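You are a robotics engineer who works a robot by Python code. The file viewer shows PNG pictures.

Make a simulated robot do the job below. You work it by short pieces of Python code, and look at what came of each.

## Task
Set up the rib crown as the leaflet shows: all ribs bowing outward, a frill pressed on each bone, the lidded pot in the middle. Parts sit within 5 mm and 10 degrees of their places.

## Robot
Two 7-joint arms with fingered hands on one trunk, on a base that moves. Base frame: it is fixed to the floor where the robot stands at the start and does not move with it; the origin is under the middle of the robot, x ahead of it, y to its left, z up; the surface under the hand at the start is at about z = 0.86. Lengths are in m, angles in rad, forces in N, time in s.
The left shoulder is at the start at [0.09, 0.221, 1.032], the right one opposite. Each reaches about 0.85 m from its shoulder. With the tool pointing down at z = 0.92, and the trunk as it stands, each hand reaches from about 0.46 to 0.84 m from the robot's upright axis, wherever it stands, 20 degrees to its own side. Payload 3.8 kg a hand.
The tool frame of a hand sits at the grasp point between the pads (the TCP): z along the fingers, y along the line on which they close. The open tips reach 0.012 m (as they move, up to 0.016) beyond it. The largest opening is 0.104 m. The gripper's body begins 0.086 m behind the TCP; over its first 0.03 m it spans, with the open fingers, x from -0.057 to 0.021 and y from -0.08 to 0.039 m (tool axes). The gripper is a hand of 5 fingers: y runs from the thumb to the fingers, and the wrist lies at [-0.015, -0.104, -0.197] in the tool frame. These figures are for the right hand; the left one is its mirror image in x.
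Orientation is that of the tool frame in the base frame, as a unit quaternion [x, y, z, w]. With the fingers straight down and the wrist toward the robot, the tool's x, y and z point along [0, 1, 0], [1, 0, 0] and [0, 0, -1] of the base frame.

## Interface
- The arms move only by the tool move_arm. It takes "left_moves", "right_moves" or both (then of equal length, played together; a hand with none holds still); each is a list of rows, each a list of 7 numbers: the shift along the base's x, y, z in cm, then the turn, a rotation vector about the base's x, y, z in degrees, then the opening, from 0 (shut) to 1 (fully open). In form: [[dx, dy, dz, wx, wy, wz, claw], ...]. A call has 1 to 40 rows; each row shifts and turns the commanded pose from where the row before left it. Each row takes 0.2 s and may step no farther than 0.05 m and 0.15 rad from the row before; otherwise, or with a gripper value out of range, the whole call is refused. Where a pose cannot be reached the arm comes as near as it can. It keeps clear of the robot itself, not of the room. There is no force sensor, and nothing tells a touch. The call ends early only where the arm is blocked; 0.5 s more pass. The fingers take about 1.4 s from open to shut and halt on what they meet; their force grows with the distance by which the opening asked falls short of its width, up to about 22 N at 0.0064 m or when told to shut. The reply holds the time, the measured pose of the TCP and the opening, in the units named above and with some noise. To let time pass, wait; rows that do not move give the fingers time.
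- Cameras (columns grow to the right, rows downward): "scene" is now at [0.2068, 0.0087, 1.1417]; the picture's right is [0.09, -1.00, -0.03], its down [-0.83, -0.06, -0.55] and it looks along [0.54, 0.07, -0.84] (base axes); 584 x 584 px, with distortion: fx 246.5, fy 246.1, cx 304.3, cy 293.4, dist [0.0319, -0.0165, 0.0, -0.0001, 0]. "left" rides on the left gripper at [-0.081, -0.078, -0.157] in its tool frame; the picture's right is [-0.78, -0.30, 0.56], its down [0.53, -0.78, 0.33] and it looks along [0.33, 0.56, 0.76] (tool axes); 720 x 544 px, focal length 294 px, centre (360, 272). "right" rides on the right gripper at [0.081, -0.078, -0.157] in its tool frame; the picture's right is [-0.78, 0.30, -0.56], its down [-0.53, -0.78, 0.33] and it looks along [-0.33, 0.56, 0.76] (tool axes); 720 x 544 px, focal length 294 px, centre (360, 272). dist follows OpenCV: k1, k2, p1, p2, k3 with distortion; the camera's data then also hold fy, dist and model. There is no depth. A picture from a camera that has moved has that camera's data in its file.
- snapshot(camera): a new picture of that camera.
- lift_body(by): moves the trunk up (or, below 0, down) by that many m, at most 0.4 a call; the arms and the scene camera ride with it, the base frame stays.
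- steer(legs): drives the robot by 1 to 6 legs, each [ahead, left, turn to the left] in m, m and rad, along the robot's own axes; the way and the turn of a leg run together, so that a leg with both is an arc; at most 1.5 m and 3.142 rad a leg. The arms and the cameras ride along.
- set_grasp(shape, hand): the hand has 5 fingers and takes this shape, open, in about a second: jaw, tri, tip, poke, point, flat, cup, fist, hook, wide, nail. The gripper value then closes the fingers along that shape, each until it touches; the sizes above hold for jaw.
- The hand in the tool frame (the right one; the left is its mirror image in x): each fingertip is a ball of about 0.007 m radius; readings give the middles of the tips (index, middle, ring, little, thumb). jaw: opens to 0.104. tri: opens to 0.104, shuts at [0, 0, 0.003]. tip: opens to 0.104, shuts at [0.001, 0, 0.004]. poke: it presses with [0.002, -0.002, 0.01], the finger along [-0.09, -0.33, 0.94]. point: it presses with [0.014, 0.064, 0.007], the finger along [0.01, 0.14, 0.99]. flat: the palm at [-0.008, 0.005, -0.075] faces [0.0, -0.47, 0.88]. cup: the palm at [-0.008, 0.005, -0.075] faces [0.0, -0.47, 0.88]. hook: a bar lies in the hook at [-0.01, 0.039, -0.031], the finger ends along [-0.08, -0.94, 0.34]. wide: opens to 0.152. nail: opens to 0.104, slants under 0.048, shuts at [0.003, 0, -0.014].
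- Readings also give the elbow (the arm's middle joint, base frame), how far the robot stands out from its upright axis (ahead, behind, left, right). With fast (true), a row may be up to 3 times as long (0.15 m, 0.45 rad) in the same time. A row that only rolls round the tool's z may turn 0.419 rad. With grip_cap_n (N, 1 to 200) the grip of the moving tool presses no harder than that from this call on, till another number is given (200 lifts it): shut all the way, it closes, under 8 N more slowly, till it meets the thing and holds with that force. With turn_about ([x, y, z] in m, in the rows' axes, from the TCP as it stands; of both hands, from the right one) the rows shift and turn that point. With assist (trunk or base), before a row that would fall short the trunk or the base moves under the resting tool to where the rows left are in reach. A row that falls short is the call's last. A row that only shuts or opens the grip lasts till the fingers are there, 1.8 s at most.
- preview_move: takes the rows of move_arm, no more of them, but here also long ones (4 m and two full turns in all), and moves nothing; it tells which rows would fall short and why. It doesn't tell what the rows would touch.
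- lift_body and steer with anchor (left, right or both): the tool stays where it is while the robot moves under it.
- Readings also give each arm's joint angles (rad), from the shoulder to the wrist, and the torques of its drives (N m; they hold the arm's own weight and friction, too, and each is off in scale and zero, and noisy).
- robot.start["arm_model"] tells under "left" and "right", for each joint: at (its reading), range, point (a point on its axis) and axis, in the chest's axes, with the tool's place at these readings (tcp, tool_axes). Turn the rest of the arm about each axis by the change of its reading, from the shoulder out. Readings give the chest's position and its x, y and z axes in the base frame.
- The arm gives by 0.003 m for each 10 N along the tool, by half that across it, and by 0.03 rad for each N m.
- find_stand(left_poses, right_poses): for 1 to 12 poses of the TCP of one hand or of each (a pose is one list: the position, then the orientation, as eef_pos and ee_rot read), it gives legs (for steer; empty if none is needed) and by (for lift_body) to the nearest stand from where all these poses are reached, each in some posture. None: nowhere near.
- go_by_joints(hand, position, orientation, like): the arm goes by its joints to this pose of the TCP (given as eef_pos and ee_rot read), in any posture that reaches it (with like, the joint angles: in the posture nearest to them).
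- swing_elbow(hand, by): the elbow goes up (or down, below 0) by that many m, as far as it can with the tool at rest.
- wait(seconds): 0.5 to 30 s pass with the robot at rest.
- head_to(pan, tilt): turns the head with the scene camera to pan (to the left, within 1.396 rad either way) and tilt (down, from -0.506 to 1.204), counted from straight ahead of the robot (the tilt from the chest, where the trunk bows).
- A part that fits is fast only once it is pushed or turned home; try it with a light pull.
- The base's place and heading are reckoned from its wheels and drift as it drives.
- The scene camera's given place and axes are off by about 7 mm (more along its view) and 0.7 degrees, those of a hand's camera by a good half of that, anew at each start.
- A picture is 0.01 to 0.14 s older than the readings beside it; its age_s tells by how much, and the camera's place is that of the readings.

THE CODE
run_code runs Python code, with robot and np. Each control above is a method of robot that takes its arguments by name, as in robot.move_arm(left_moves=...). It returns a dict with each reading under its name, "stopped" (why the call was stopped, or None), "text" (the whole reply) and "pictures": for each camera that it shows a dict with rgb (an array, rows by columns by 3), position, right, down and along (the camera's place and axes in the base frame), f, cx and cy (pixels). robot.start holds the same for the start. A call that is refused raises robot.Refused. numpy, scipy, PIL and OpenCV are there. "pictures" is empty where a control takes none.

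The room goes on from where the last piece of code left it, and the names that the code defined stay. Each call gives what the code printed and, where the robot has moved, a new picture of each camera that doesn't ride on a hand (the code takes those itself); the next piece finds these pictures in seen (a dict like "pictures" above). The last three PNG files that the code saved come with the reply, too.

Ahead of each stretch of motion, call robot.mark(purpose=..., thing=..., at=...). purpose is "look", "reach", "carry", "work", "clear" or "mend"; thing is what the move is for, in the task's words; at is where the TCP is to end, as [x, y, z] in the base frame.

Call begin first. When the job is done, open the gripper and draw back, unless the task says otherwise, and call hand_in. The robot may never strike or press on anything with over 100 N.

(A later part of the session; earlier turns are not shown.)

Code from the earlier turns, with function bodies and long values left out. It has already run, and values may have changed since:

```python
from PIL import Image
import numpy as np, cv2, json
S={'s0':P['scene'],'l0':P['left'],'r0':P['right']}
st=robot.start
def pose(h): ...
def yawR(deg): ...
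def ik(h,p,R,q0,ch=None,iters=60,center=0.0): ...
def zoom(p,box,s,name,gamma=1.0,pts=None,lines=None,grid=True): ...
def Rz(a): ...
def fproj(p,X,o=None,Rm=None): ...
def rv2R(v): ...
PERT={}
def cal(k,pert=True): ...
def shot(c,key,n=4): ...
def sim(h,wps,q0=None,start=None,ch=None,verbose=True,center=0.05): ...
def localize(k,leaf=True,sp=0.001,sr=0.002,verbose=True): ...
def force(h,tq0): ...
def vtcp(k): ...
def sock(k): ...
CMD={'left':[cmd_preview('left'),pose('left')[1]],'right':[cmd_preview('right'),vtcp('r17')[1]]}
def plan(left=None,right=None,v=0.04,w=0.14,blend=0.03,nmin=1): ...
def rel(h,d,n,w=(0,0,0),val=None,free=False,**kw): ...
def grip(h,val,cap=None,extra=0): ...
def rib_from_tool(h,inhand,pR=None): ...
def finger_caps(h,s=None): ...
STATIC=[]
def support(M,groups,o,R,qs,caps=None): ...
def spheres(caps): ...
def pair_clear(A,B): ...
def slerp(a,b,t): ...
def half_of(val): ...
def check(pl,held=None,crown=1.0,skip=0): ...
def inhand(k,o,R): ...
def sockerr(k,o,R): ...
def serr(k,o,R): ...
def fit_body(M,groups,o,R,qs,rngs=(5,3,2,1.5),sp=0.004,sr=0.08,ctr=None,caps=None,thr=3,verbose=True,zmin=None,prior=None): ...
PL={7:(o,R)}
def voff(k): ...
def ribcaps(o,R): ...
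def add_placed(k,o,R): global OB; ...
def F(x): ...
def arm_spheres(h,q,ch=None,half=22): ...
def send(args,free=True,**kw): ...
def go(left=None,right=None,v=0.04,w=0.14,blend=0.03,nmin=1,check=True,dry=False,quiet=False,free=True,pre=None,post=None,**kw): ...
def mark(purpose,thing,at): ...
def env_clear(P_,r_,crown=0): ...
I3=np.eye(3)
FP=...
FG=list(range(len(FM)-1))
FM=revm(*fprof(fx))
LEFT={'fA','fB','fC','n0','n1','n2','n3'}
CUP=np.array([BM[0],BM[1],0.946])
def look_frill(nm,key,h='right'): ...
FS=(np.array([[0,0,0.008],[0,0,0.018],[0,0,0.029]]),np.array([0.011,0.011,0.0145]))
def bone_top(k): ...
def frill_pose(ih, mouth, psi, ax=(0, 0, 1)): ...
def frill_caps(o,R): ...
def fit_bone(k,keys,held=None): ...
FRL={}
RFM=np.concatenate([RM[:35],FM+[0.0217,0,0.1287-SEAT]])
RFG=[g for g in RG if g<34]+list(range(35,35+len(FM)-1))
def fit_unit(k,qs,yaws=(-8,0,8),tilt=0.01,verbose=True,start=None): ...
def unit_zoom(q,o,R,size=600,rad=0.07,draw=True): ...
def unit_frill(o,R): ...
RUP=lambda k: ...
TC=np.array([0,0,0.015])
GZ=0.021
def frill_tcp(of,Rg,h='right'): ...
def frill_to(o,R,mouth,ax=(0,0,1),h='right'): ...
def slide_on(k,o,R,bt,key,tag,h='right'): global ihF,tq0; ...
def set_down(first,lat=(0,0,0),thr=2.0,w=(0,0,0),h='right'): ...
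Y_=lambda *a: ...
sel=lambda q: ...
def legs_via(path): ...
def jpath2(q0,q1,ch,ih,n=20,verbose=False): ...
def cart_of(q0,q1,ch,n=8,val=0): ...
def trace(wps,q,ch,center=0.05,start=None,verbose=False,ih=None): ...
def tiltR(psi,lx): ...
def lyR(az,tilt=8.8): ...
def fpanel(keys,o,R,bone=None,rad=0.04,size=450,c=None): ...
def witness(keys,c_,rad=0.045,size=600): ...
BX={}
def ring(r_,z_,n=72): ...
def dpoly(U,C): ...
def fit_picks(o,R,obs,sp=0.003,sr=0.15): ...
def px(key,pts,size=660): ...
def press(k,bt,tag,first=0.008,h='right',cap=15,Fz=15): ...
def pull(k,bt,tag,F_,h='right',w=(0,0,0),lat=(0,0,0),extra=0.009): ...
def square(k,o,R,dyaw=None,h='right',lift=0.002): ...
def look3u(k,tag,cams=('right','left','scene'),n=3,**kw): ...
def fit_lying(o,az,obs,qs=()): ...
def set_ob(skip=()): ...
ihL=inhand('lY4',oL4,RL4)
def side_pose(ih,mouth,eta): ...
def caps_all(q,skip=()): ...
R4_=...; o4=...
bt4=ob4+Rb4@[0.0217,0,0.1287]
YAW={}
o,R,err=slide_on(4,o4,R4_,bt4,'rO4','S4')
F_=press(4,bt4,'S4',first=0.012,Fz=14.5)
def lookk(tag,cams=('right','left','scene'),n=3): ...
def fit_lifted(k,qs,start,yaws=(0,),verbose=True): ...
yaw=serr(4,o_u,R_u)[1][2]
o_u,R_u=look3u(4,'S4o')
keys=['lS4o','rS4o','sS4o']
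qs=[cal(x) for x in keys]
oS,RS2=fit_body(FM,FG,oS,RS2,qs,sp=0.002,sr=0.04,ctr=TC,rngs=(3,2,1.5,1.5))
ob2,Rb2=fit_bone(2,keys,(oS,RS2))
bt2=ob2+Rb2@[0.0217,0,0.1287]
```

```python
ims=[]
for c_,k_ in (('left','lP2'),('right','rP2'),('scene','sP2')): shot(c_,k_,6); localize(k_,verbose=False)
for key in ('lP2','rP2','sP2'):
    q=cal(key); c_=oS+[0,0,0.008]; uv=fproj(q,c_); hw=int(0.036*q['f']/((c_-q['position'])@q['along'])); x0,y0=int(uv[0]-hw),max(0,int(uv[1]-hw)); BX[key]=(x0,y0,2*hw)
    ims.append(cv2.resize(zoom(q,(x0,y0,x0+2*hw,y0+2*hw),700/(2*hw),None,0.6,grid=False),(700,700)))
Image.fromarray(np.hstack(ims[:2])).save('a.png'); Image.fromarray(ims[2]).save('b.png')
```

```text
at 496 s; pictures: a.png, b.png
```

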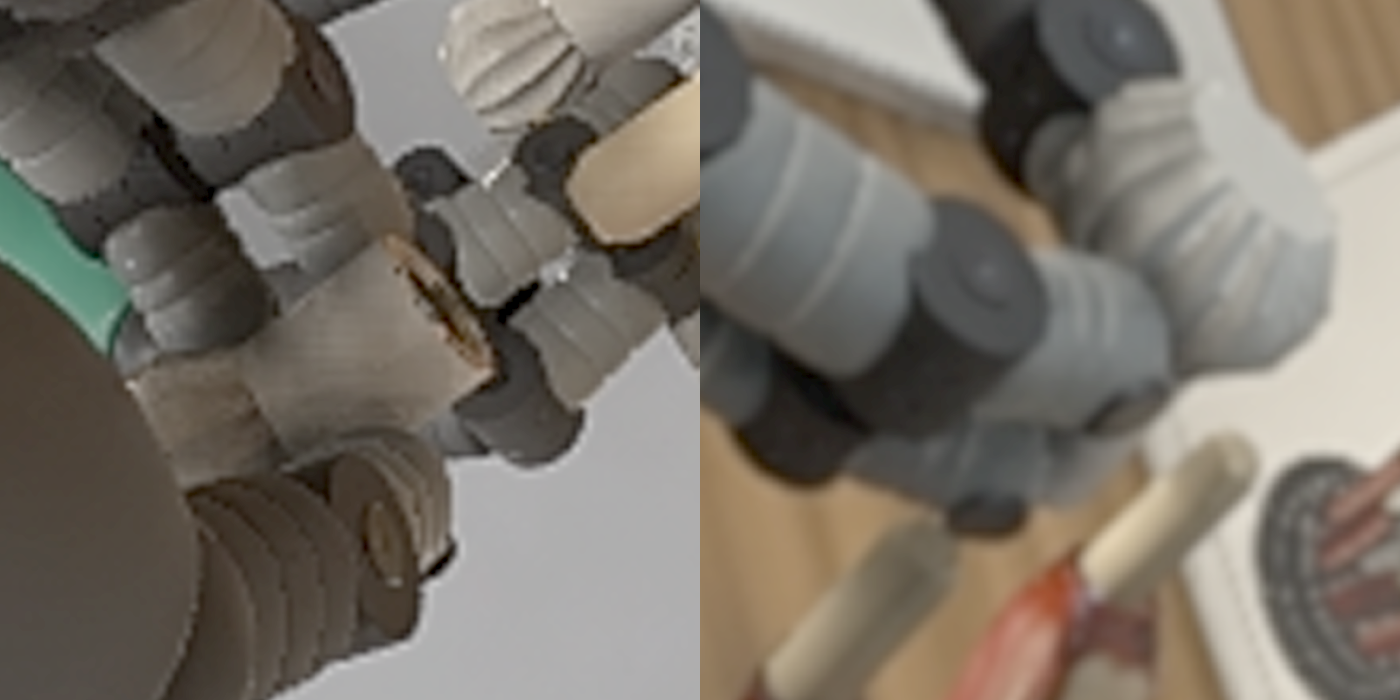

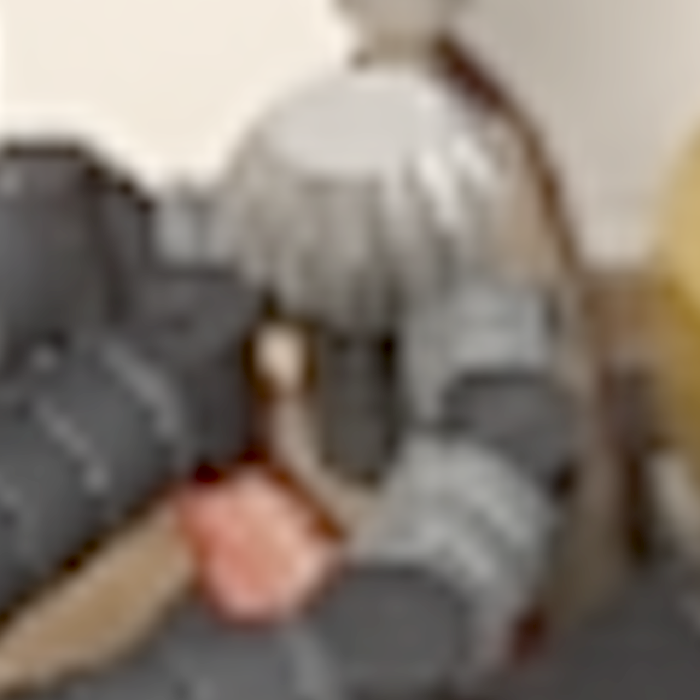

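```python
obs=[('lP2',(0.0093,0),px('lP2',[(388,237),(402,238),(440,275),(480,335),(493,370),(485,378),(450,345),(410,290),(390,255)],700)),
('lP2','side',px('lP2',[(380,243),(330,277),(280,312),(250,338),(475,386),(440,410),(420,424)],700)),
('lP2',(0.0095,0.0191),px('lP2',[(243,350),(245,385),(262,412),(280,440)],700)),
('rP2',(0.0092,0.037),px('rP2',[(497,90),(497,120),(512,160),(550,203),(595,232),(620,238),(622,205),(590,148),(560,112),(525,87)],700)),
('sP2',(0.0092,0.037),px('sP2',[(268,135),(290,165),(350,178),(410,165),(455,130),(440,90),(370,72),(300,92)],700))]
keys=['lP2','rP2','sP2']
oS,RS2=fit_picks(*rib_from_tool('left',ihL,vtcp('lP2')),obs)
ob2,Rb2=fit_bone(2,keys,(oS,RS2)); bt2=ob2+Rb2@[0.0217,0,0.1287]; print('k2 mouth-bone',((oS-bt2)*1000).round(1),np.degrees(RS2[:2,2]).round(1),'bone tilt',np.degrees(Rb2[:2,2]).round(1),inhand('lP2',oS,RS2)[0]*1000,inhand('lP2',oS,RS2)[1][:,2])
Image.fromarray(fpanel(keys,oS,RS2,(ob2,Rb2),rad=0.04,size=500,c=oS+[0,0,0.0])).save('b.png')
```

```text
shift [ 1.6 -1.6  0.8] rot [-6.1  4.6] sd [0.2 0.6 0.3] [0.9 0.9] [0.89, 0.73, 0.2, 0.79, 0.5]
  shift mm [-0.1 -0.1  0. ] rot deg [-0.  0. -0.] [(38, 0.22), (45, 0.26), (4, 0.39)]
k2 mouth-bone [-0.9 -1.8 19. ] [4.6 6.3] bone tilt [ 0.2 -1.3] [-13.744315     0.99079659   7.08835972] [ 0.96484324 -0.22782577 -0.13104557]
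at 496 s; pictures: b.png
```

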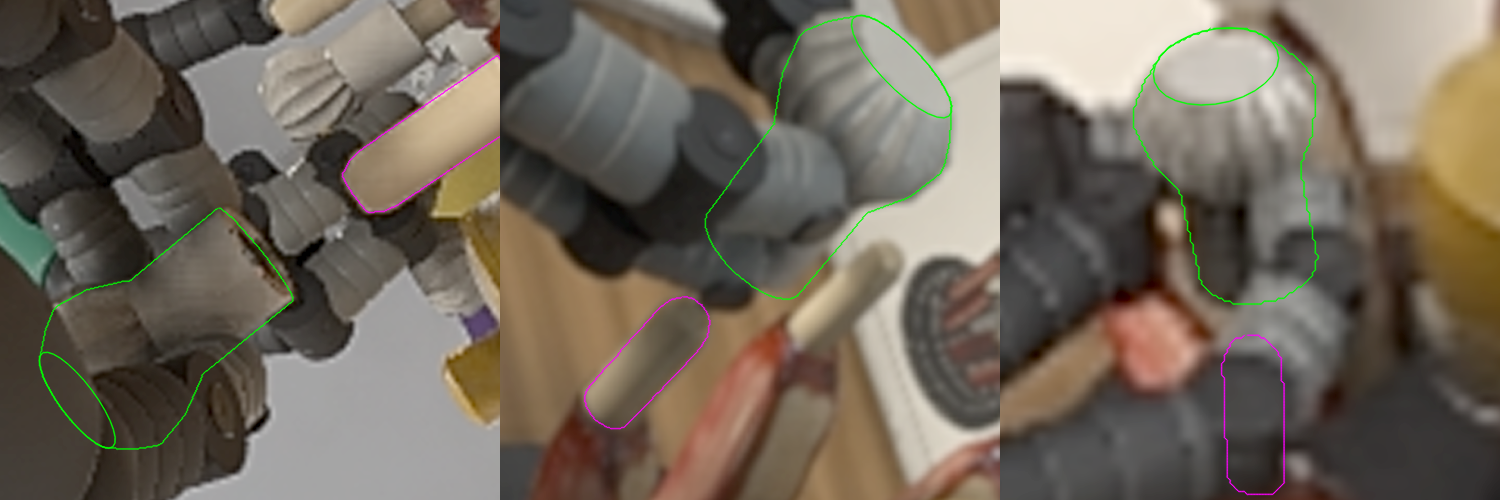

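```python
a_=np.array([np.sin(np.radians(2.5)),np.sin(np.radians(5.0)),1]); a_/=np.linalg.norm(a_); v_=np.cross(RS2[:,2],a_); RS2=rv2R(v_)@RS2; oS=bt2+[-0.0005,-0.0013,0.019]
ihL=inhand('lP2',oS,RS2)
pe=frill_to(oS,RS2,bt2+[0,0,0.005],ax=Rb2[:,2],h='left'); mark('work','frill pressed on its bone',pe[0]+[0,0,-0.022])
go(left=[(*pe,0)],v=0.006,w=0.05,free=False)
qs=lookk('Q2',cams=('left','right','scene'),n=4); keys=['lQ2','rQ2','sQ2']
oS,RS2=rib_from_tool('left',ihL,vtcp('lQ2')); print(((oS-bt2)*1000).round(1),np.degrees(RS2[:2,2]).round(1))
Image.fromarray(np.vstack([fpanel(keys,oS,RS2,(ob2,Rb2),rad=0.035,size=500,c=oS+[0,0,0.005])])).save('b.png')
```

```text
left n 3 err mm [-1.3  0.4 -0. ] deg [-0.   0.1  0.2] w 0.0161 q [ 0.28  0.51 -0.21  2.05  1.71 -1.26 -2.58]
[-0.5 -0.7  3.7] [ 0.4 -1.3]
at 497 s; pictures: scene, b.png
```

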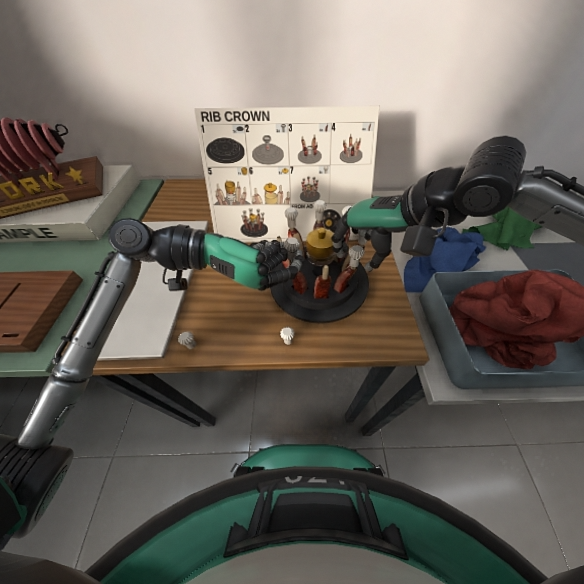

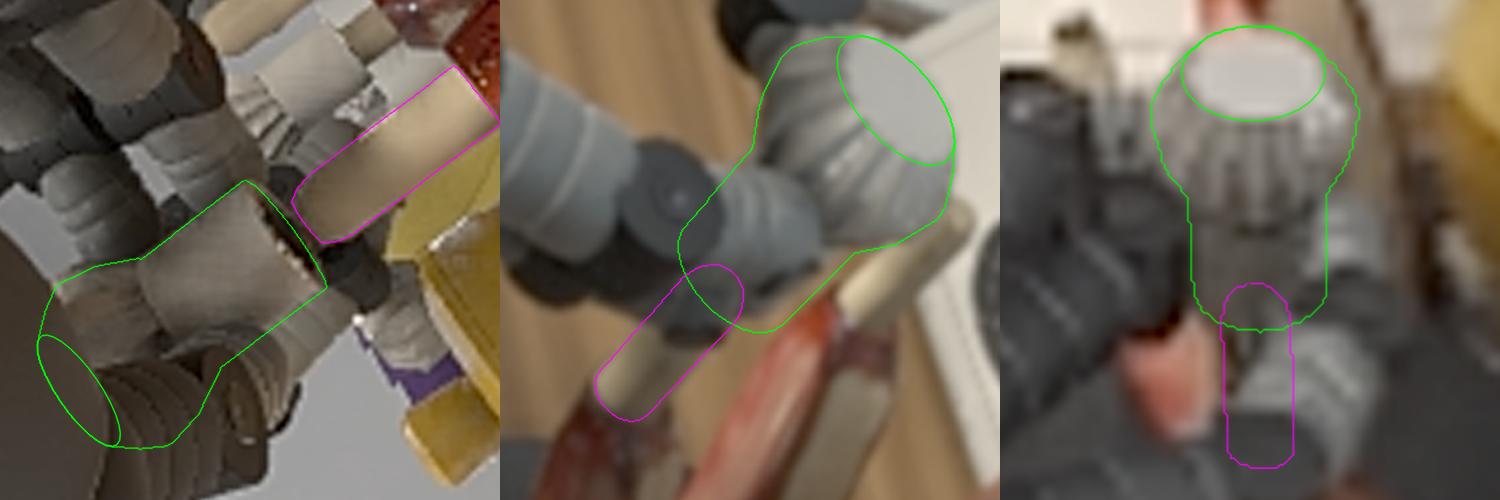

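```python
ihF=ihL; tqA=np.array(st['left_joint torques'])
pe=frill_to(oS,RS2,bt2+[0,0.0002,-0.011],ax=Rb2[:,2],h='left')
pm=frill_to(oS,RS2,bt2+[0,0.0002,0.001],ax=Rb2[:,2],h='left')
go(left=[(*pm,0),(*pe,0)],v=0.005,w=0.05,blend=0.002,free=False,check=False); print(force('left',tqA).round(1))
tq0=np.array(st['left_joint torques'])
qs=lookk('S2',cams=('left','right','scene'),n=3); keys=['lS2','rS2','sS2']
oS,RS2=rib_from_tool('left',ihL,vtcp('lS2')); print(((oS-bt2)*1000).round(1),np.degrees(RS2[:2,2]).round(1))
Image.fromarray(np.vstack([fpanel(keys,oS,RS2,(ob2,Rb2),rad=0.035,size=500,c=oS+[0,0,0.005])])).save('b.png')
```

```text
left n 3 err mm [1.2 1.  0. ] deg [-0.1  0.3  0.3] w 0.0161 q [ 0.25  0.5  -0.21  2.03  1.71 -1.25 -2.62]
[ 0.3 -0.2  0.8]
[  0.4   1.6 -11. ] [ 0.4 -1.4]
at 498 s; pictures: scene, b.png
```

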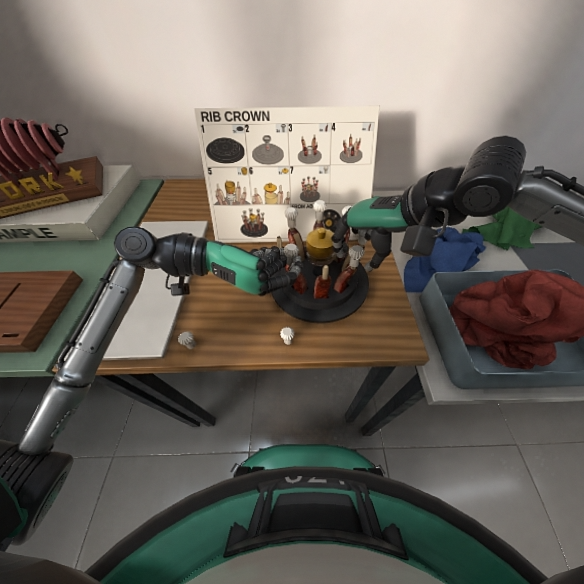

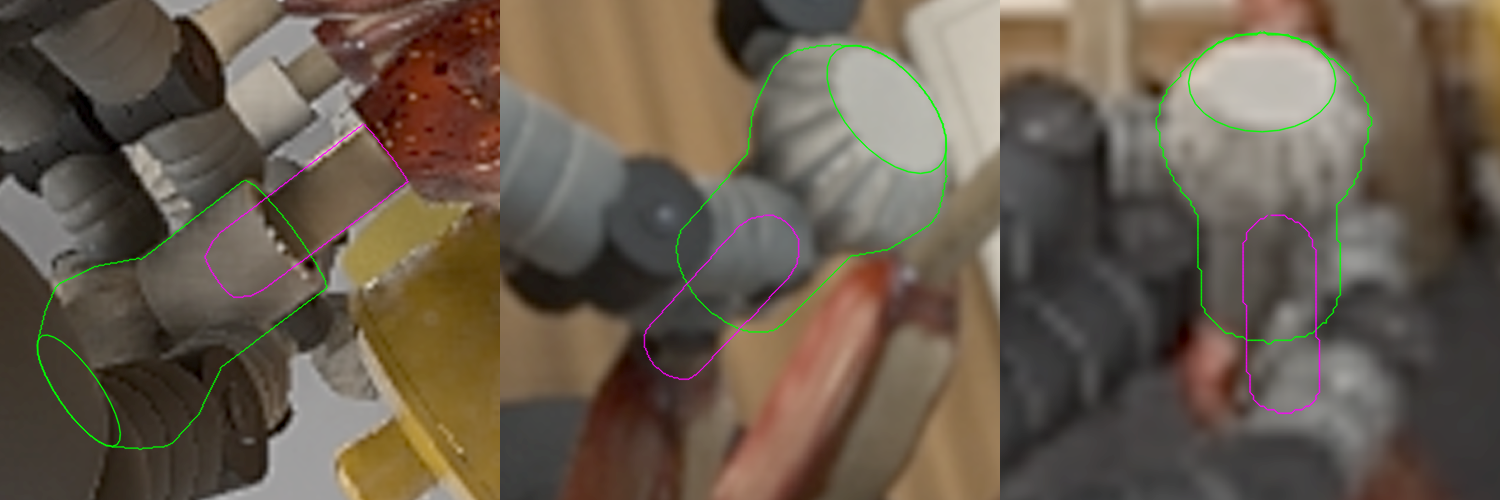

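```python
rel('left',[-0.0003,-0.0008,-0.009],2,grip_cap_n=15); F_=force('left',tq0); print(F_.round(1))
for i in range(3):
    if F_[2]>12: break
    rel('left',[0,0,-0.0025],1); F_=force('left',tq0); print(F_.round(1),[st['left_fingertips'][i] for i in (0,1,4)])
qs=lookk('S2p',cams=('left','right','scene'),n=2); keys=['lS2p','rS2p','sS2p']
oS,RS2=rib_from_tool('left',ihL,vtcp('lS2p')); print(((oS-bt2)*1000).round(1),np.degrees(RS2[:2,2]).round(1))
Image.fromarray(np.vstack([fpanel(keys,bt2-Rb2[:,2]*0.0174,Rb2,(ob2,Rb2),rad=0.035,size=500,c=bt2-[0,0,0.01])])).save('b.png')
```

```text
left moved mm [-0.9 -1.5 -7.2] deg [-0.1 -0.1 -0.2] w 0.0153 None
[-0.1  0.7  2.5]
left moved mm [ 0.1  1.3 -1.3] deg [-0.2 -0.1 -0. ] w 0.015 None
[-0.2  0.8  5.8] [[-0.0079, 0.0131, 0.0028], [0.0089, 0.0127, 0.0024], [0.0001, -0.0149, 0.0019]]
left moved mm [-1.3 -0.6 -1.7] deg [ 0.  -0.1  0.2] w 0.0144 None
[-0.9  0.7  9.8] [[-0.0079, 0.0131, 0.0028], [0.0082, 0.0106, 0.003], [0.0015, -0.0146, 0.0019]]
left moved mm [ 0.5 -0.1 -0.2] deg [-0.  -0.2  0. ] w 0.0137 None
[ 1.3 -1.4 11. ] [[-0.0081, 0.0131, 0.0044], [0.0082, 0.0106, 0.003], [0.0019, -0.015, 0.002]]
[  0.   -0.6 -22.4] [-0.1 -1. ]
at 501 s; pictures: scene, b.png
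```

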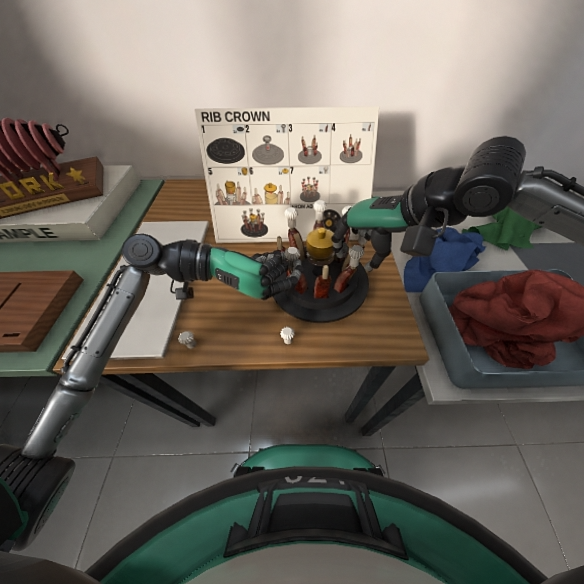

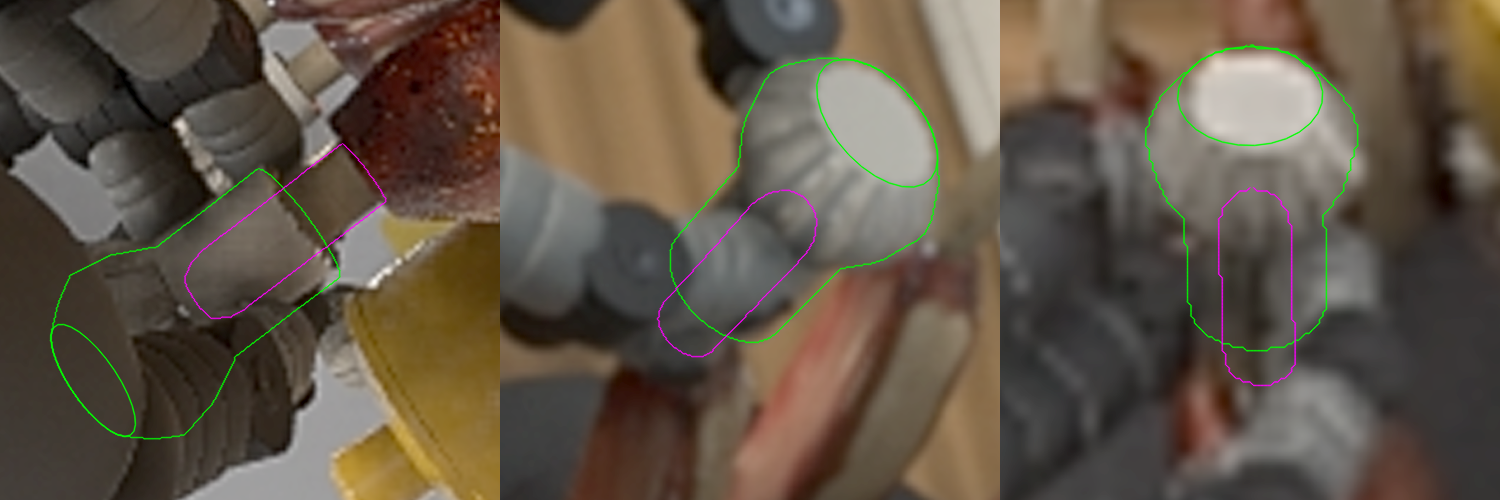

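```python
mark('work','frill (light pull)',pose('left')[0]+[0,0,0.006])
print('lag',((pose('left')[0]-CMD['left'][0])*1000).round(1))
rel('left',[0,0,0.0115],3); print(force('left',tq0).round(1))
qs=lookk('S2u',cams=('left','right','scene'),n=2); keys=['lS2u','rS2u','sS2u']
Image.fromarray(np.vstack([fpanel(keys,bt2-Rb2[:,2]*0.0174,Rb2,(ob2,Rb2),rad=0.035,size=500,c=bt2-[0,0,0.01])])).save('b.png')
```

```text
lag [-0.1  0.9  6.1]
left moved mm [ 0.7 -0.6  4. ] deg [ 0.5  0.2 -0.1] w 0.0127 None
[ 1.  -0.9 -1.6]
at 502 s; pictures: scene, b.png
```

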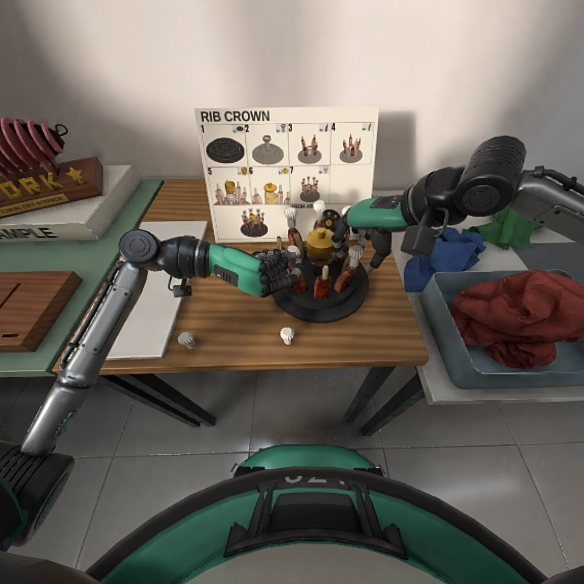

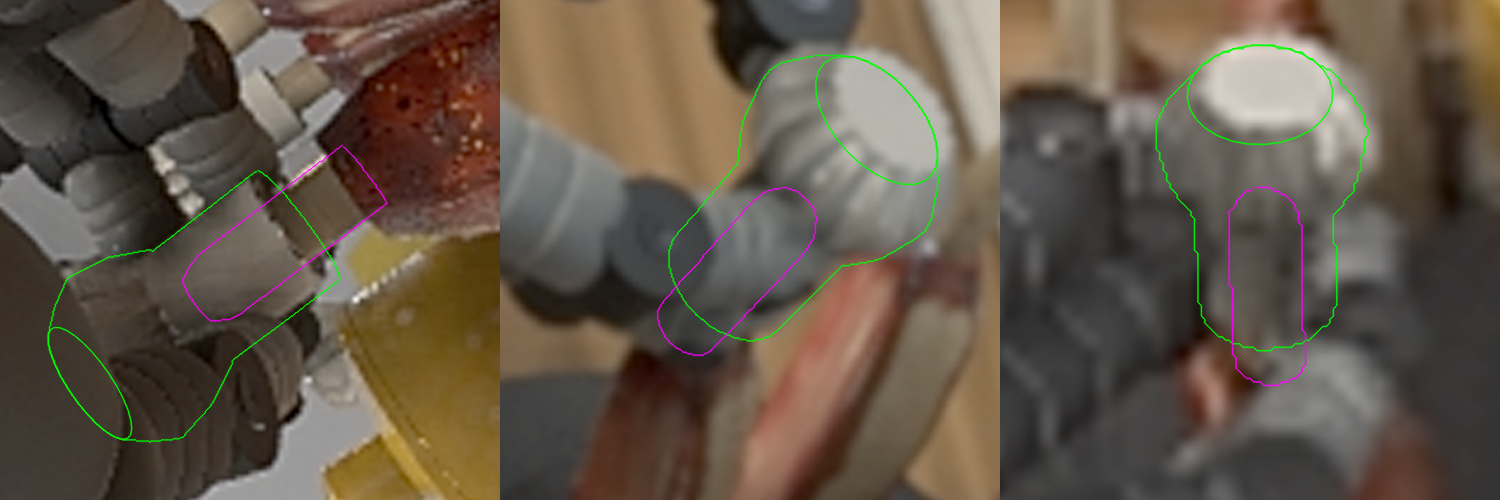

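```python
o_u,R_u=fit_lifted(2,qs,(PL[2][0]+[0,0,0.0035],PL[2][1]),yaws=(-3,0,3))
e,a=serr(2,o_u,R_u); btu=o_u+R_u@[0.0217,0,0.1287]; lat=bt2-btu; print((lat*1000).round(1))
mark('work','frill (set the rib back down)',pose('left')[0]+[0,0,-0.004])
set_down(0.0032,lat=(float(np.clip(lat[0],-0.0015,0.0015)),float(np.clip(lat[1],-0.0015,0.0015)),0),h='left')
mark('clear','frill on bone 2',pose('left')[0]+[-0.03,0.05,0.02])
grip('left',0.4,cap=10)
o_u,R_u=look3u(2,'S2o',cams=('left','right','scene'))
```

```text
2  in socket frame mm (r,t,u) [  0.6  -2.1 -22.1] rot deg [-2.8 -1.7 -5.5]
[ 0.6  1.  -2.2]
left moved mm [ 0.2  0.5 -0.9] deg [0. 0. 0.] w 0.0127 None
  force [-0.2  0.4  0.1]
left moved mm [-0.3  0.9 -1.8] deg [-0.2 -0.1 -0. ] w 0.0127 None
  force [-0.1  0.1  3.2]
left grip 0.4 w 0.0411 tips [[-0.0076, 0.0281, 0.0043], [0.0091, 0.0275, 0.0039], [0.0005, -0.0284, 0.0027]] None
2  in socket frame mm (r,t,u) [  0.5  -0.8 -24.3] rot deg [-0.6 -0.4 -6. ]
at 505 s; pictures: scene, a.png
```

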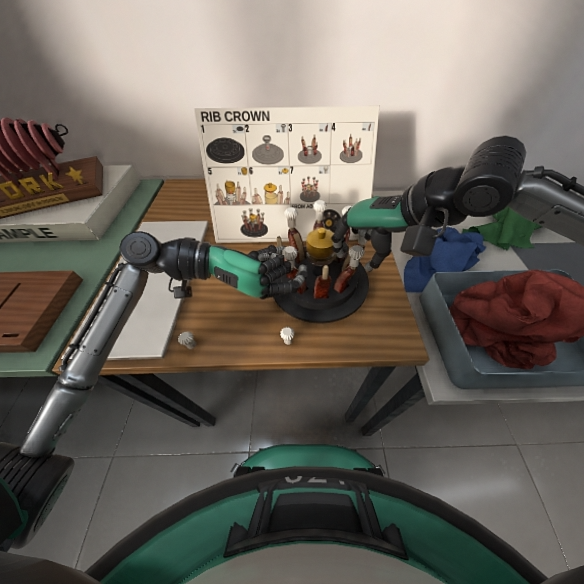

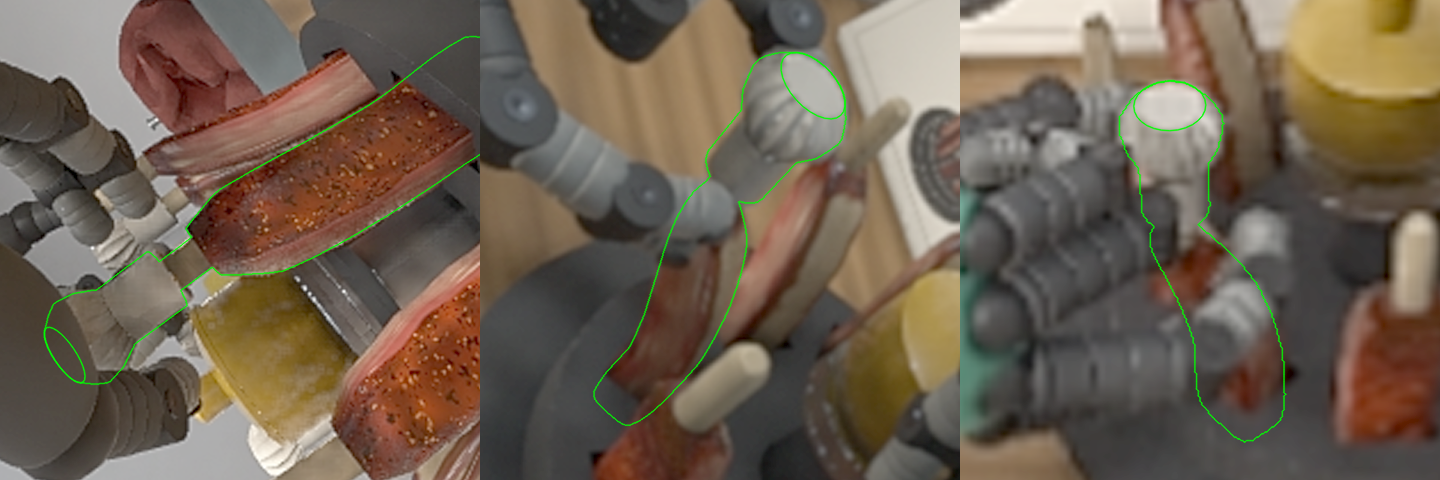

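```python
qs=[cal(x) for x in ('lS2o','rS2o','sS2o')]
o_u,R_u=fit_unit(2,qs,yaws=(-10,-6,-2,2),tilt=0.03,verbose=2)
for q in qs[:2]: fit_unit(2,[q],yaws=(-8,-4,0),tilt=0.01)
Image.fromarray(np.hstack([witness([k_],PL[2][0]+[0,0,0.06],rad=0.06,size=600) for k_ in ('rS4o','rS2o')])).save('b.png')
Image.fromarray(np.hstack([witness([k_],PL[2][0]+[0,0,0.06],rad=0.06,size=600) for k_ in ('lS2','lS2o')])).save('a.png')
```

```text
-10 0.4 [  0.4  -1.2 -24.3] [-0.9 -0.3 -6. ]
     -6 0.4 [  0.5  -0.9 -24.3] [-0.7 -0.4 -6.1]
     -2 0.39 [  0.4  -0.9 -24.3] [-0.7 -0.4 -5.9]
     2 0.39 [  0.5  -1.  -24.3] [-0.7 -0.4 -5.7]
2  in socket frame mm (r,t,u) [  0.4  -1.2 -24.3] rot deg [-0.9 -0.3 -6. ]
2  in socket frame mm (r,t,u) [  0.4  -0.4 -24.2] rot deg [-0.1 -0.3 -4.9]
2  in socket frame mm (r,t,u) [  0.4   0.5 -23.9] rot deg [-0.2 -0.4 -5. ]
at 505 s; pictures: b.png, a.png
```

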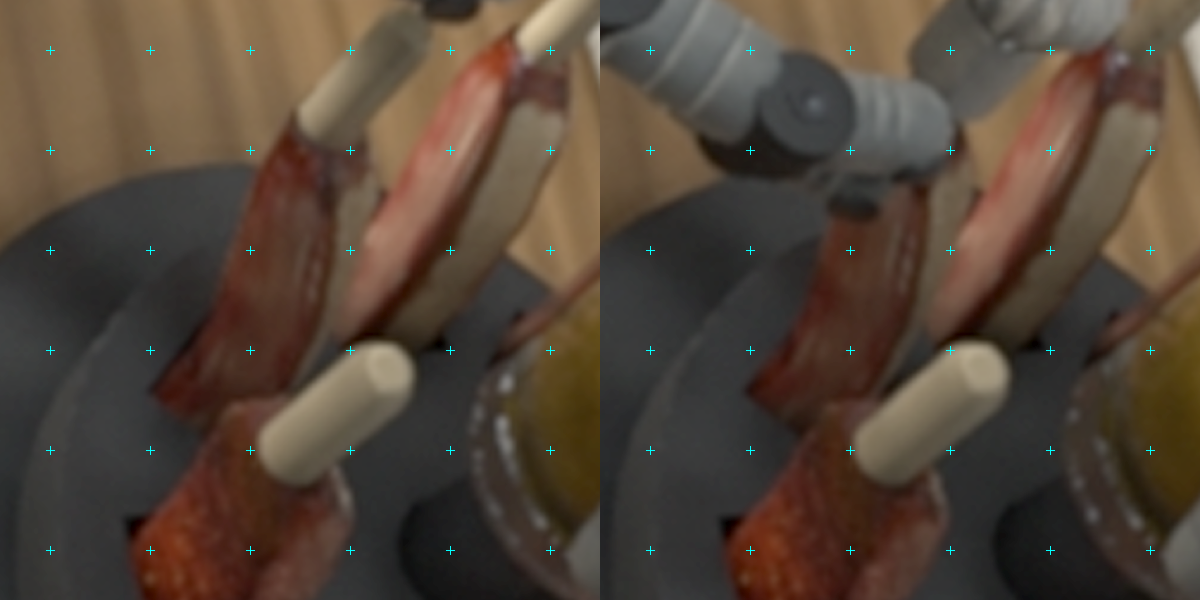

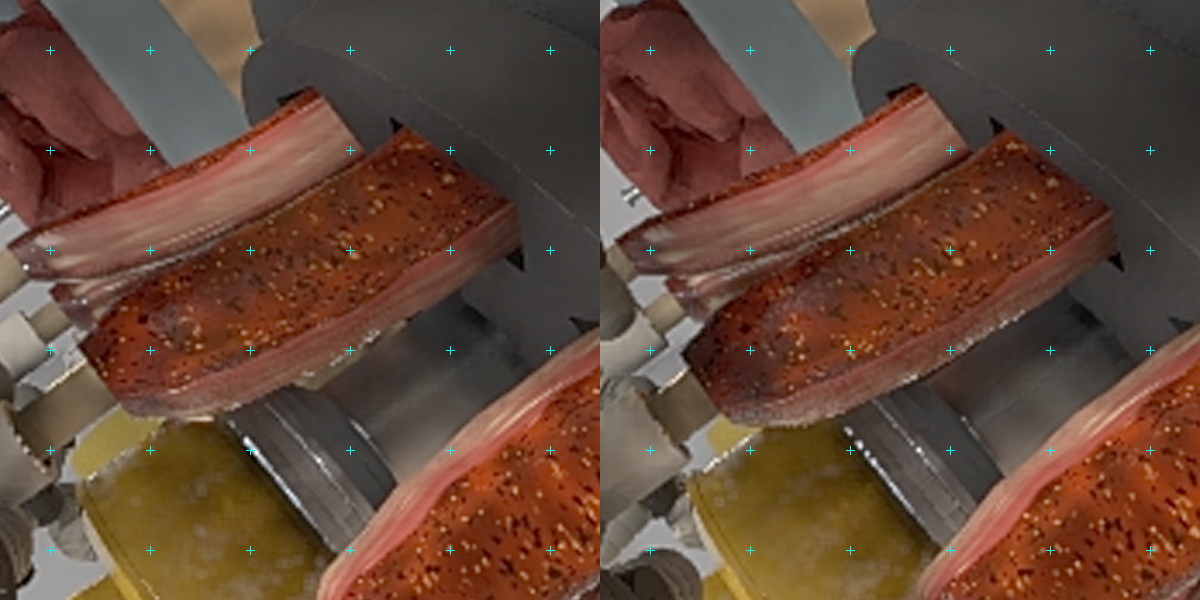

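```python
add_placed(2,o_u,R_u); FRL[2]=unit_frill(o_u,R_u); set_ob(('lying',))
pl0,Rl0=CMD['left']; pr0,Rr0=CMD['right']; zb=Rl0.apply([0,0,-1.0]); RnL=yawR(-78); RnR=yawR(12)
wL=[(pl0+zb*0.035+[0,0,0.025],Rl0,0.4),(np.array([0.275,0.05,1.04]),slerp(Rl0,RnL,0.45),0.4),(FP['n0']+[0,-0.01,0.125],RnL,0.4),(FP['n0']+[0,0,0.075],RnL,0.4)]
wR=[(pr0+[0,0,0.06],Rr0,0.4),(np.array([0.225,-0.09,1.055]),RnR,0.4),(FP['n1']+[-0.003,0,0.13],RnR,0.4),(FP['n1']+[0,0,0.075],RnR,0.4)]
pl=plan(left=wL,right=wR,v=0.035,blend=0.02); check(pl,crown=0,skip=0); q,_,_,end=sim('left',wL); sim('left',[(FP['n0']+[0,0,GZ],RnL,0.4)],q0=q,start=end)
q,_,_,end=sim('right',wR); q,_,_,_=sim('right',[(FP['n1']+[0,0,GZ],RnR,0.4)],q0=q,start=end); print({k:round(v,3) for k,v in env_clear(*arm_spheres('right',q,None,half_of(0.4)),crown=0).items() if v<0.06})
_=go(left=wL+[(FP['n0']+[0,0,GZ],RnL,0.4)],right=wR+[(FP['n1']+[0,0,GZ],RnR,0.4)],v=0.035,blend=0.02,dry=True)
```

```text
clear {'l:table': (0.048, 18), 'l:parts': (0.005, 1), 'r:table': (0.049, 18), 'r:parts': (0.007, 1)} n 18
left n 16 worst 0.0 minmargin 0.08 q [-0.2   1.06  0.24  2.3   1.53 -1.31 -0.66] elbow [-0.02  0.45  1.06]
left n 2 worst 0.0 minmargin 0.24 q [-0.26  1.02  0.14  2.24  1.44 -1.21 -0.75] elbow [-0.03  0.44  1.05]
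right n 9 worst 0.0 minmargin 0.12 q [ 1.35  0.51 -1.56  2.29  0.64 -1.52  1.38] elbow [ 0.11 -0.4   1.12]
right n 2 worst 0.0 minmargin 0.25 q [ 1.27  0.51 -1.67  2.22  0.49 -1.43  1.41] elbow [ 0.1 -0.4  1.1]
{'table': -0.005, 'parts': 0.011}
PREVIEW 20 every row is in reach
at 505 s; pictures: scene
```

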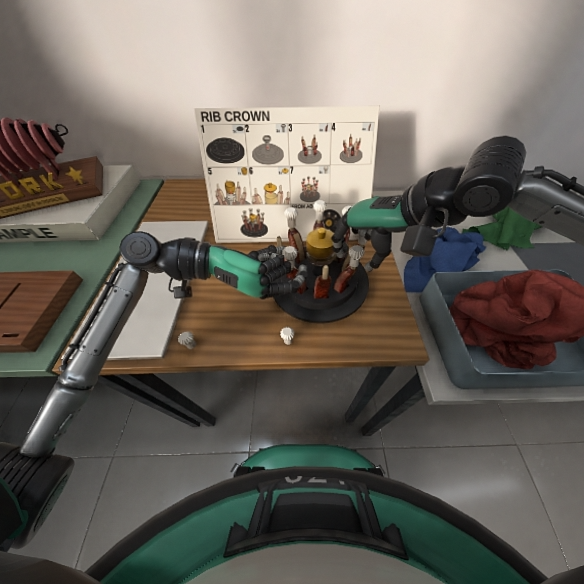

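```python
wL[0]=(pl0+zb*0.038+[0,0,0.02],Rl0,0.46)
mark('reach','frill',FP['n1']+[0,0,GZ])
go(left=wL,right=wR,v=0.035,blend=0.02)
oR_=look_frill('n1','rN1'); imR=np.array(Image.open('a.png'))
oL_=look_frill('n0','lN0',h='left'); imL=np.array(Image.open('a.png')); print(oR_.round(4),oL_.round(4))
Image.fromarray(np.hstack([imL,imR])).save('a.png'); Image.fromarray(np.hstack([S['lN0']['rgb'],S['rN1']['rgb']])).save('b.png')
```

```text
left n 18 err mm [-0.4 -0.4  1.4] deg [ 0.  0. -0.] w 0.0425 q [-0.17  0.98  0.24  2.3   1.49 -1.38 -0.66]
right n 18 err mm [ 0.9 -0.5  0.2] deg [0.1 0.1 0.1] w 0.042 q [ 1.21  0.5  -1.45  2.28  0.58 -1.58  1.29]
  shift mm [ 0.2  0.4 -0. ] rot deg [-0. -0.  0.] [(44, 0.36)]
  shift mm [ 0.4  0.9 -0. ] rot deg [-0. -0.  0.] [(42, 0.45)]
[ 0.2271 -0.035   0.86  ] [0.2497 0.1586 0.86  ]
at 509 s; pictures: scene, a.png, b.png
```

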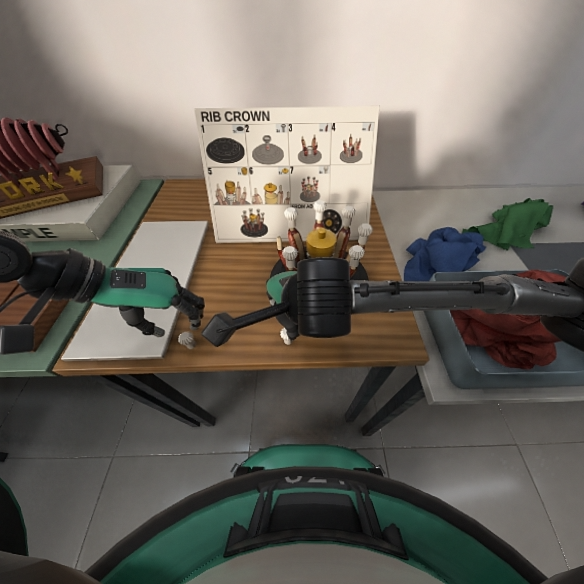

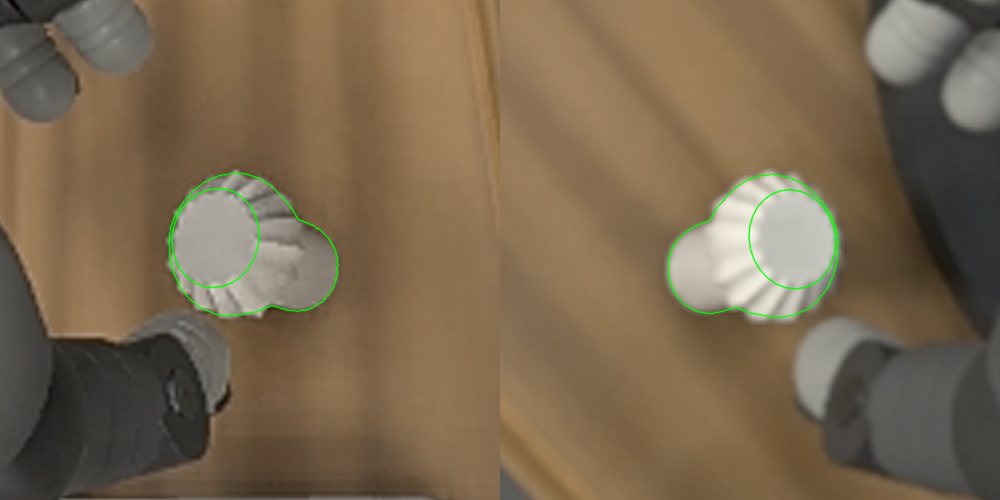

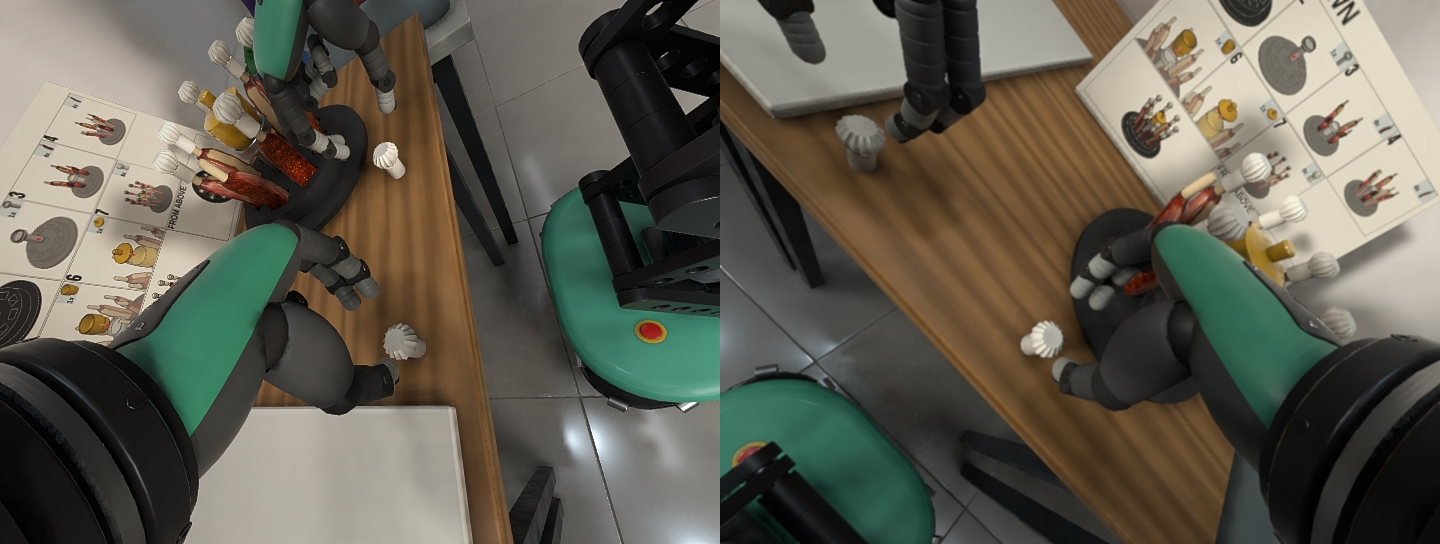

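```python
tR=frill_tcp(oR_,RnR)-voff('rN1'); tL=frill_tcp(oL_,RnL)-voff('lN0')
go(left=[(tL+[0,0,0.025],RnL,0.4),(tL,RnL,0.4)],right=[(tR+[0,0,0.025],RnR,0.4),(tR,RnR,0.4)],v=0.012,blend=0.005)
O2={}
for h,t,of in (('left','lN0',oL_),('right','rN1',oR_)):
    shot(h,t+'a',2); localize(t+'a',verbose=False); O2[h],_=fit_body(FM,FG,of,I3,[cal(t+'a')],sp=np.array([0.004,0.004,0.0003]),sr=0.001,verbose=False); tc=inhand(t+'a',O2[h]+[0,0,GZ],I3)[0]; print(h,'tube in tool',(tc*1000).round(1))
    assert abs(tc[0])<0.0035 and abs(tc[1])<0.004
r=send({'left_moves':[[0,0,0,0,0,0,0.0]],'right_moves':[[0,0,0,0,0,0,0.0]]},free=False,grip_cap_n=10)
IH={}; ims=[]
qs=lookk('N0b',cams=('left','right'))
for h,t in (('left','lN0b'),('right','rN0b')):
    print(h,st[h+'_grip_width'],[st[h+'_fingertips'][i] for i in (0,1,4)])
    o3,R3=fit_body(FM,FG,O2[h],I3,qs,sp=np.array([0.003,0.003,0.0008]),sr=np.array([0.06,0.06,0.001]),ctr=TC,rngs=(3,2,1.5,1.5)); IH[h]=inhand(t,o3,R3); print('  mouth in tool',(IH[h][0]*1000).round(1),'axis',IH[h][1][:,2].round(3))
    ims.append(fpanel(['lN0b','rN0b'],o3,R3,rad=0.035,size=450,c=o3+TC))
Image.fromarray(np.vstack(ims)).save('a.png'); LEFT.clear(); set_ob(('lying',))
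```

```text
left n 6 err mm [-0.4 -0.8  1.5] deg [ 0.  0. -0.] w 0.0425 q [-0.23  0.94  0.16  2.24  1.4  -1.3  -0.76]
right n 6 err mm [ 1.1 -0.8  0. ] deg [0.1 0.1 0.1] w 0.042 q [ 1.14  0.51 -1.56  2.22  0.44 -1.48  1.31]
left tube in tool [-0.1 -0.1  1. ]
right tube in tool [0.3 0.3 0.2]
left 0.0118 [[-0.0084, 0.0098, 0.0043], [0.0094, 0.0095, 0.0038], [0.0003, -0.0147, 0.0029]]
  shift mm [0.6 1.3 0.5] rot deg [ 3.9  2.3 -0. ] [(21, 0.48), (17, 0.37)]
  mouth in tool [ 0.4 -1.9 21.9] axis [ 0.023  0.075 -0.997]
right 0.0119 [[0.0086, 0.0113, 0.0035], [-0.0093, 0.0087, 0.0031], [0.0001, -0.0177, 0.0036]]
  shift mm [-1.8 -0.9  0.7] rot deg [1.9 7.2 0. ] [(31, 0.39), (24, 0.25)]
  mouth in tool [ 0.7 -3.6 20.2] axis [-0.059  0.114 -0.992]
at 512 s; pictures: scene, a.png
```

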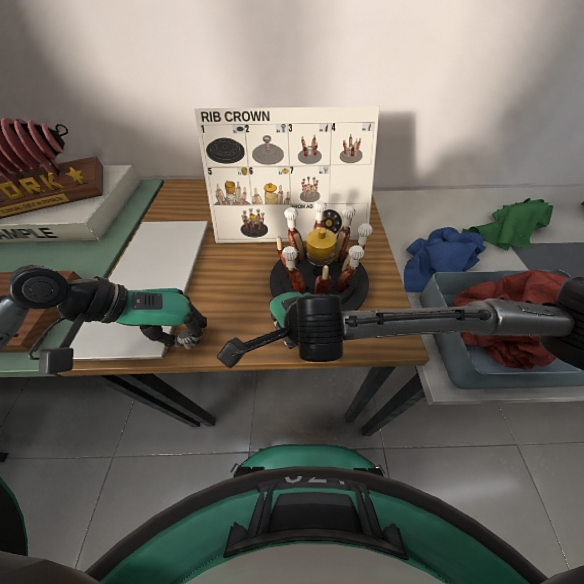

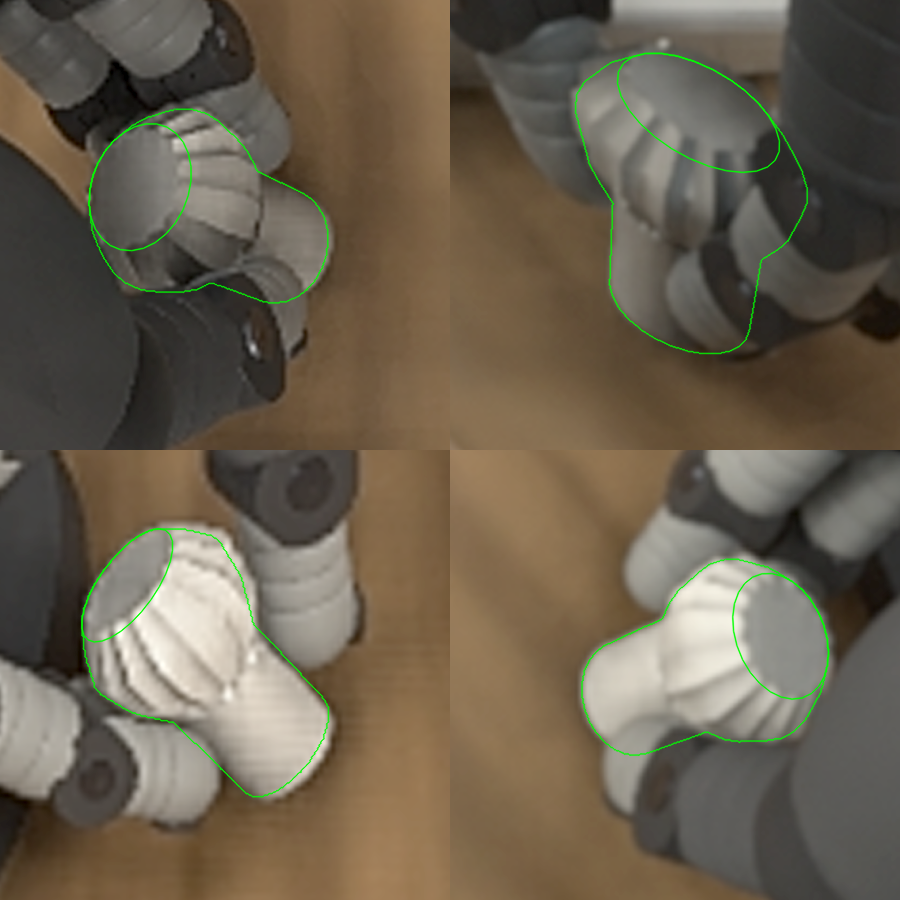

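```python
pKR,RKR=frill_pose(IH['right'],bone_top(3)+[0,0,0.02],2); pKL,RKL=frill_pose(IH['left'],bone_top(1)+[0,0,0.02],-92)
pr0,Rr0=CMD['right']; pl0,Rl0=CMD['left']
wR=[(pr0+[-0.004,0,0.08],Rr0,0),(np.r_[0.75*pr0[:2]+0.25*pKR[:2]-[0.008,0],pKR[2]+0.014],RKR,0),(pKR+[0,0,0.012],RKR,0),(pKR,RKR,0)]
wL=[(pl0+[0,0,0.05],Rl0,0),(np.r_[0.4*pl0[:2]+0.6*pKL[:2]+[0.015,0],pKL[2]+0.018],RKL,0),(pKL+[0,0.003,0.012],RKL,0),(pKL,RKL,0)]
pl=plan(left=wL,right=wR,v=0.03,blend=0.02); check(pl,held={'left':IH['left'],'right':IH['right'],'shape':FS},crown=0,skip=1); sim('left',wL); sim('right',wR); _=go(left=wL,right=wR,v=0.03,blend=0.02,dry=True)
for h,k,psi,q0 in (('right',3,2,None),('left',1,-92,None)):
    p_,R_=frill_pose(IH[h],bone_top(k)+[0,0,-0.021],psi); q,e=ik(h,p_,R_,np.array(st[h+'_joint angles']),center=0.05)
    P_,r_=arm_spheres(h,q,None,half_of(0.4)); others=spheres([c for j in FRL for c in frill_caps(*FRL[j])]+[(CUP+[0,0,0.02],CUP+[0,0,0.025],0.031),(CUP+[0,0,0.03],CUP+[0,0,0.055],0.008)]); print(h,q.round(2),round(pair_clear((P_,r_),others),3))
```

```text
clear {'l:table': (0.033, 2), 'l:parts': (0.017, 13), 'r:table': (0.022, 2), 'r:parts': (0.017, 13), 'pair': (0.042, 13)} n 13
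left n 9 worst 0.0 minmargin 0.24 q [ 1.11  0.58 -0.74  1.66  1.51 -1.46 -0.59] elbow [0.2  0.3  1.09]
right n 7 worst 0.0 minmargin 0.17 q [ 1.58  0.69 -1.42  2.29  0.83 -1.58  1.33] elbow [ 0.09 -0.44  1.19]
PREVIEW 13 every row is in reach
right [ 1.37  0.68 -1.37  2.29  0.66 -1.59  1.28] 0.01
left [ 0.96  0.53 -0.65  1.67  1.4  -1.48 -0.65] 0.014
at 512 s; pictures: scene
```

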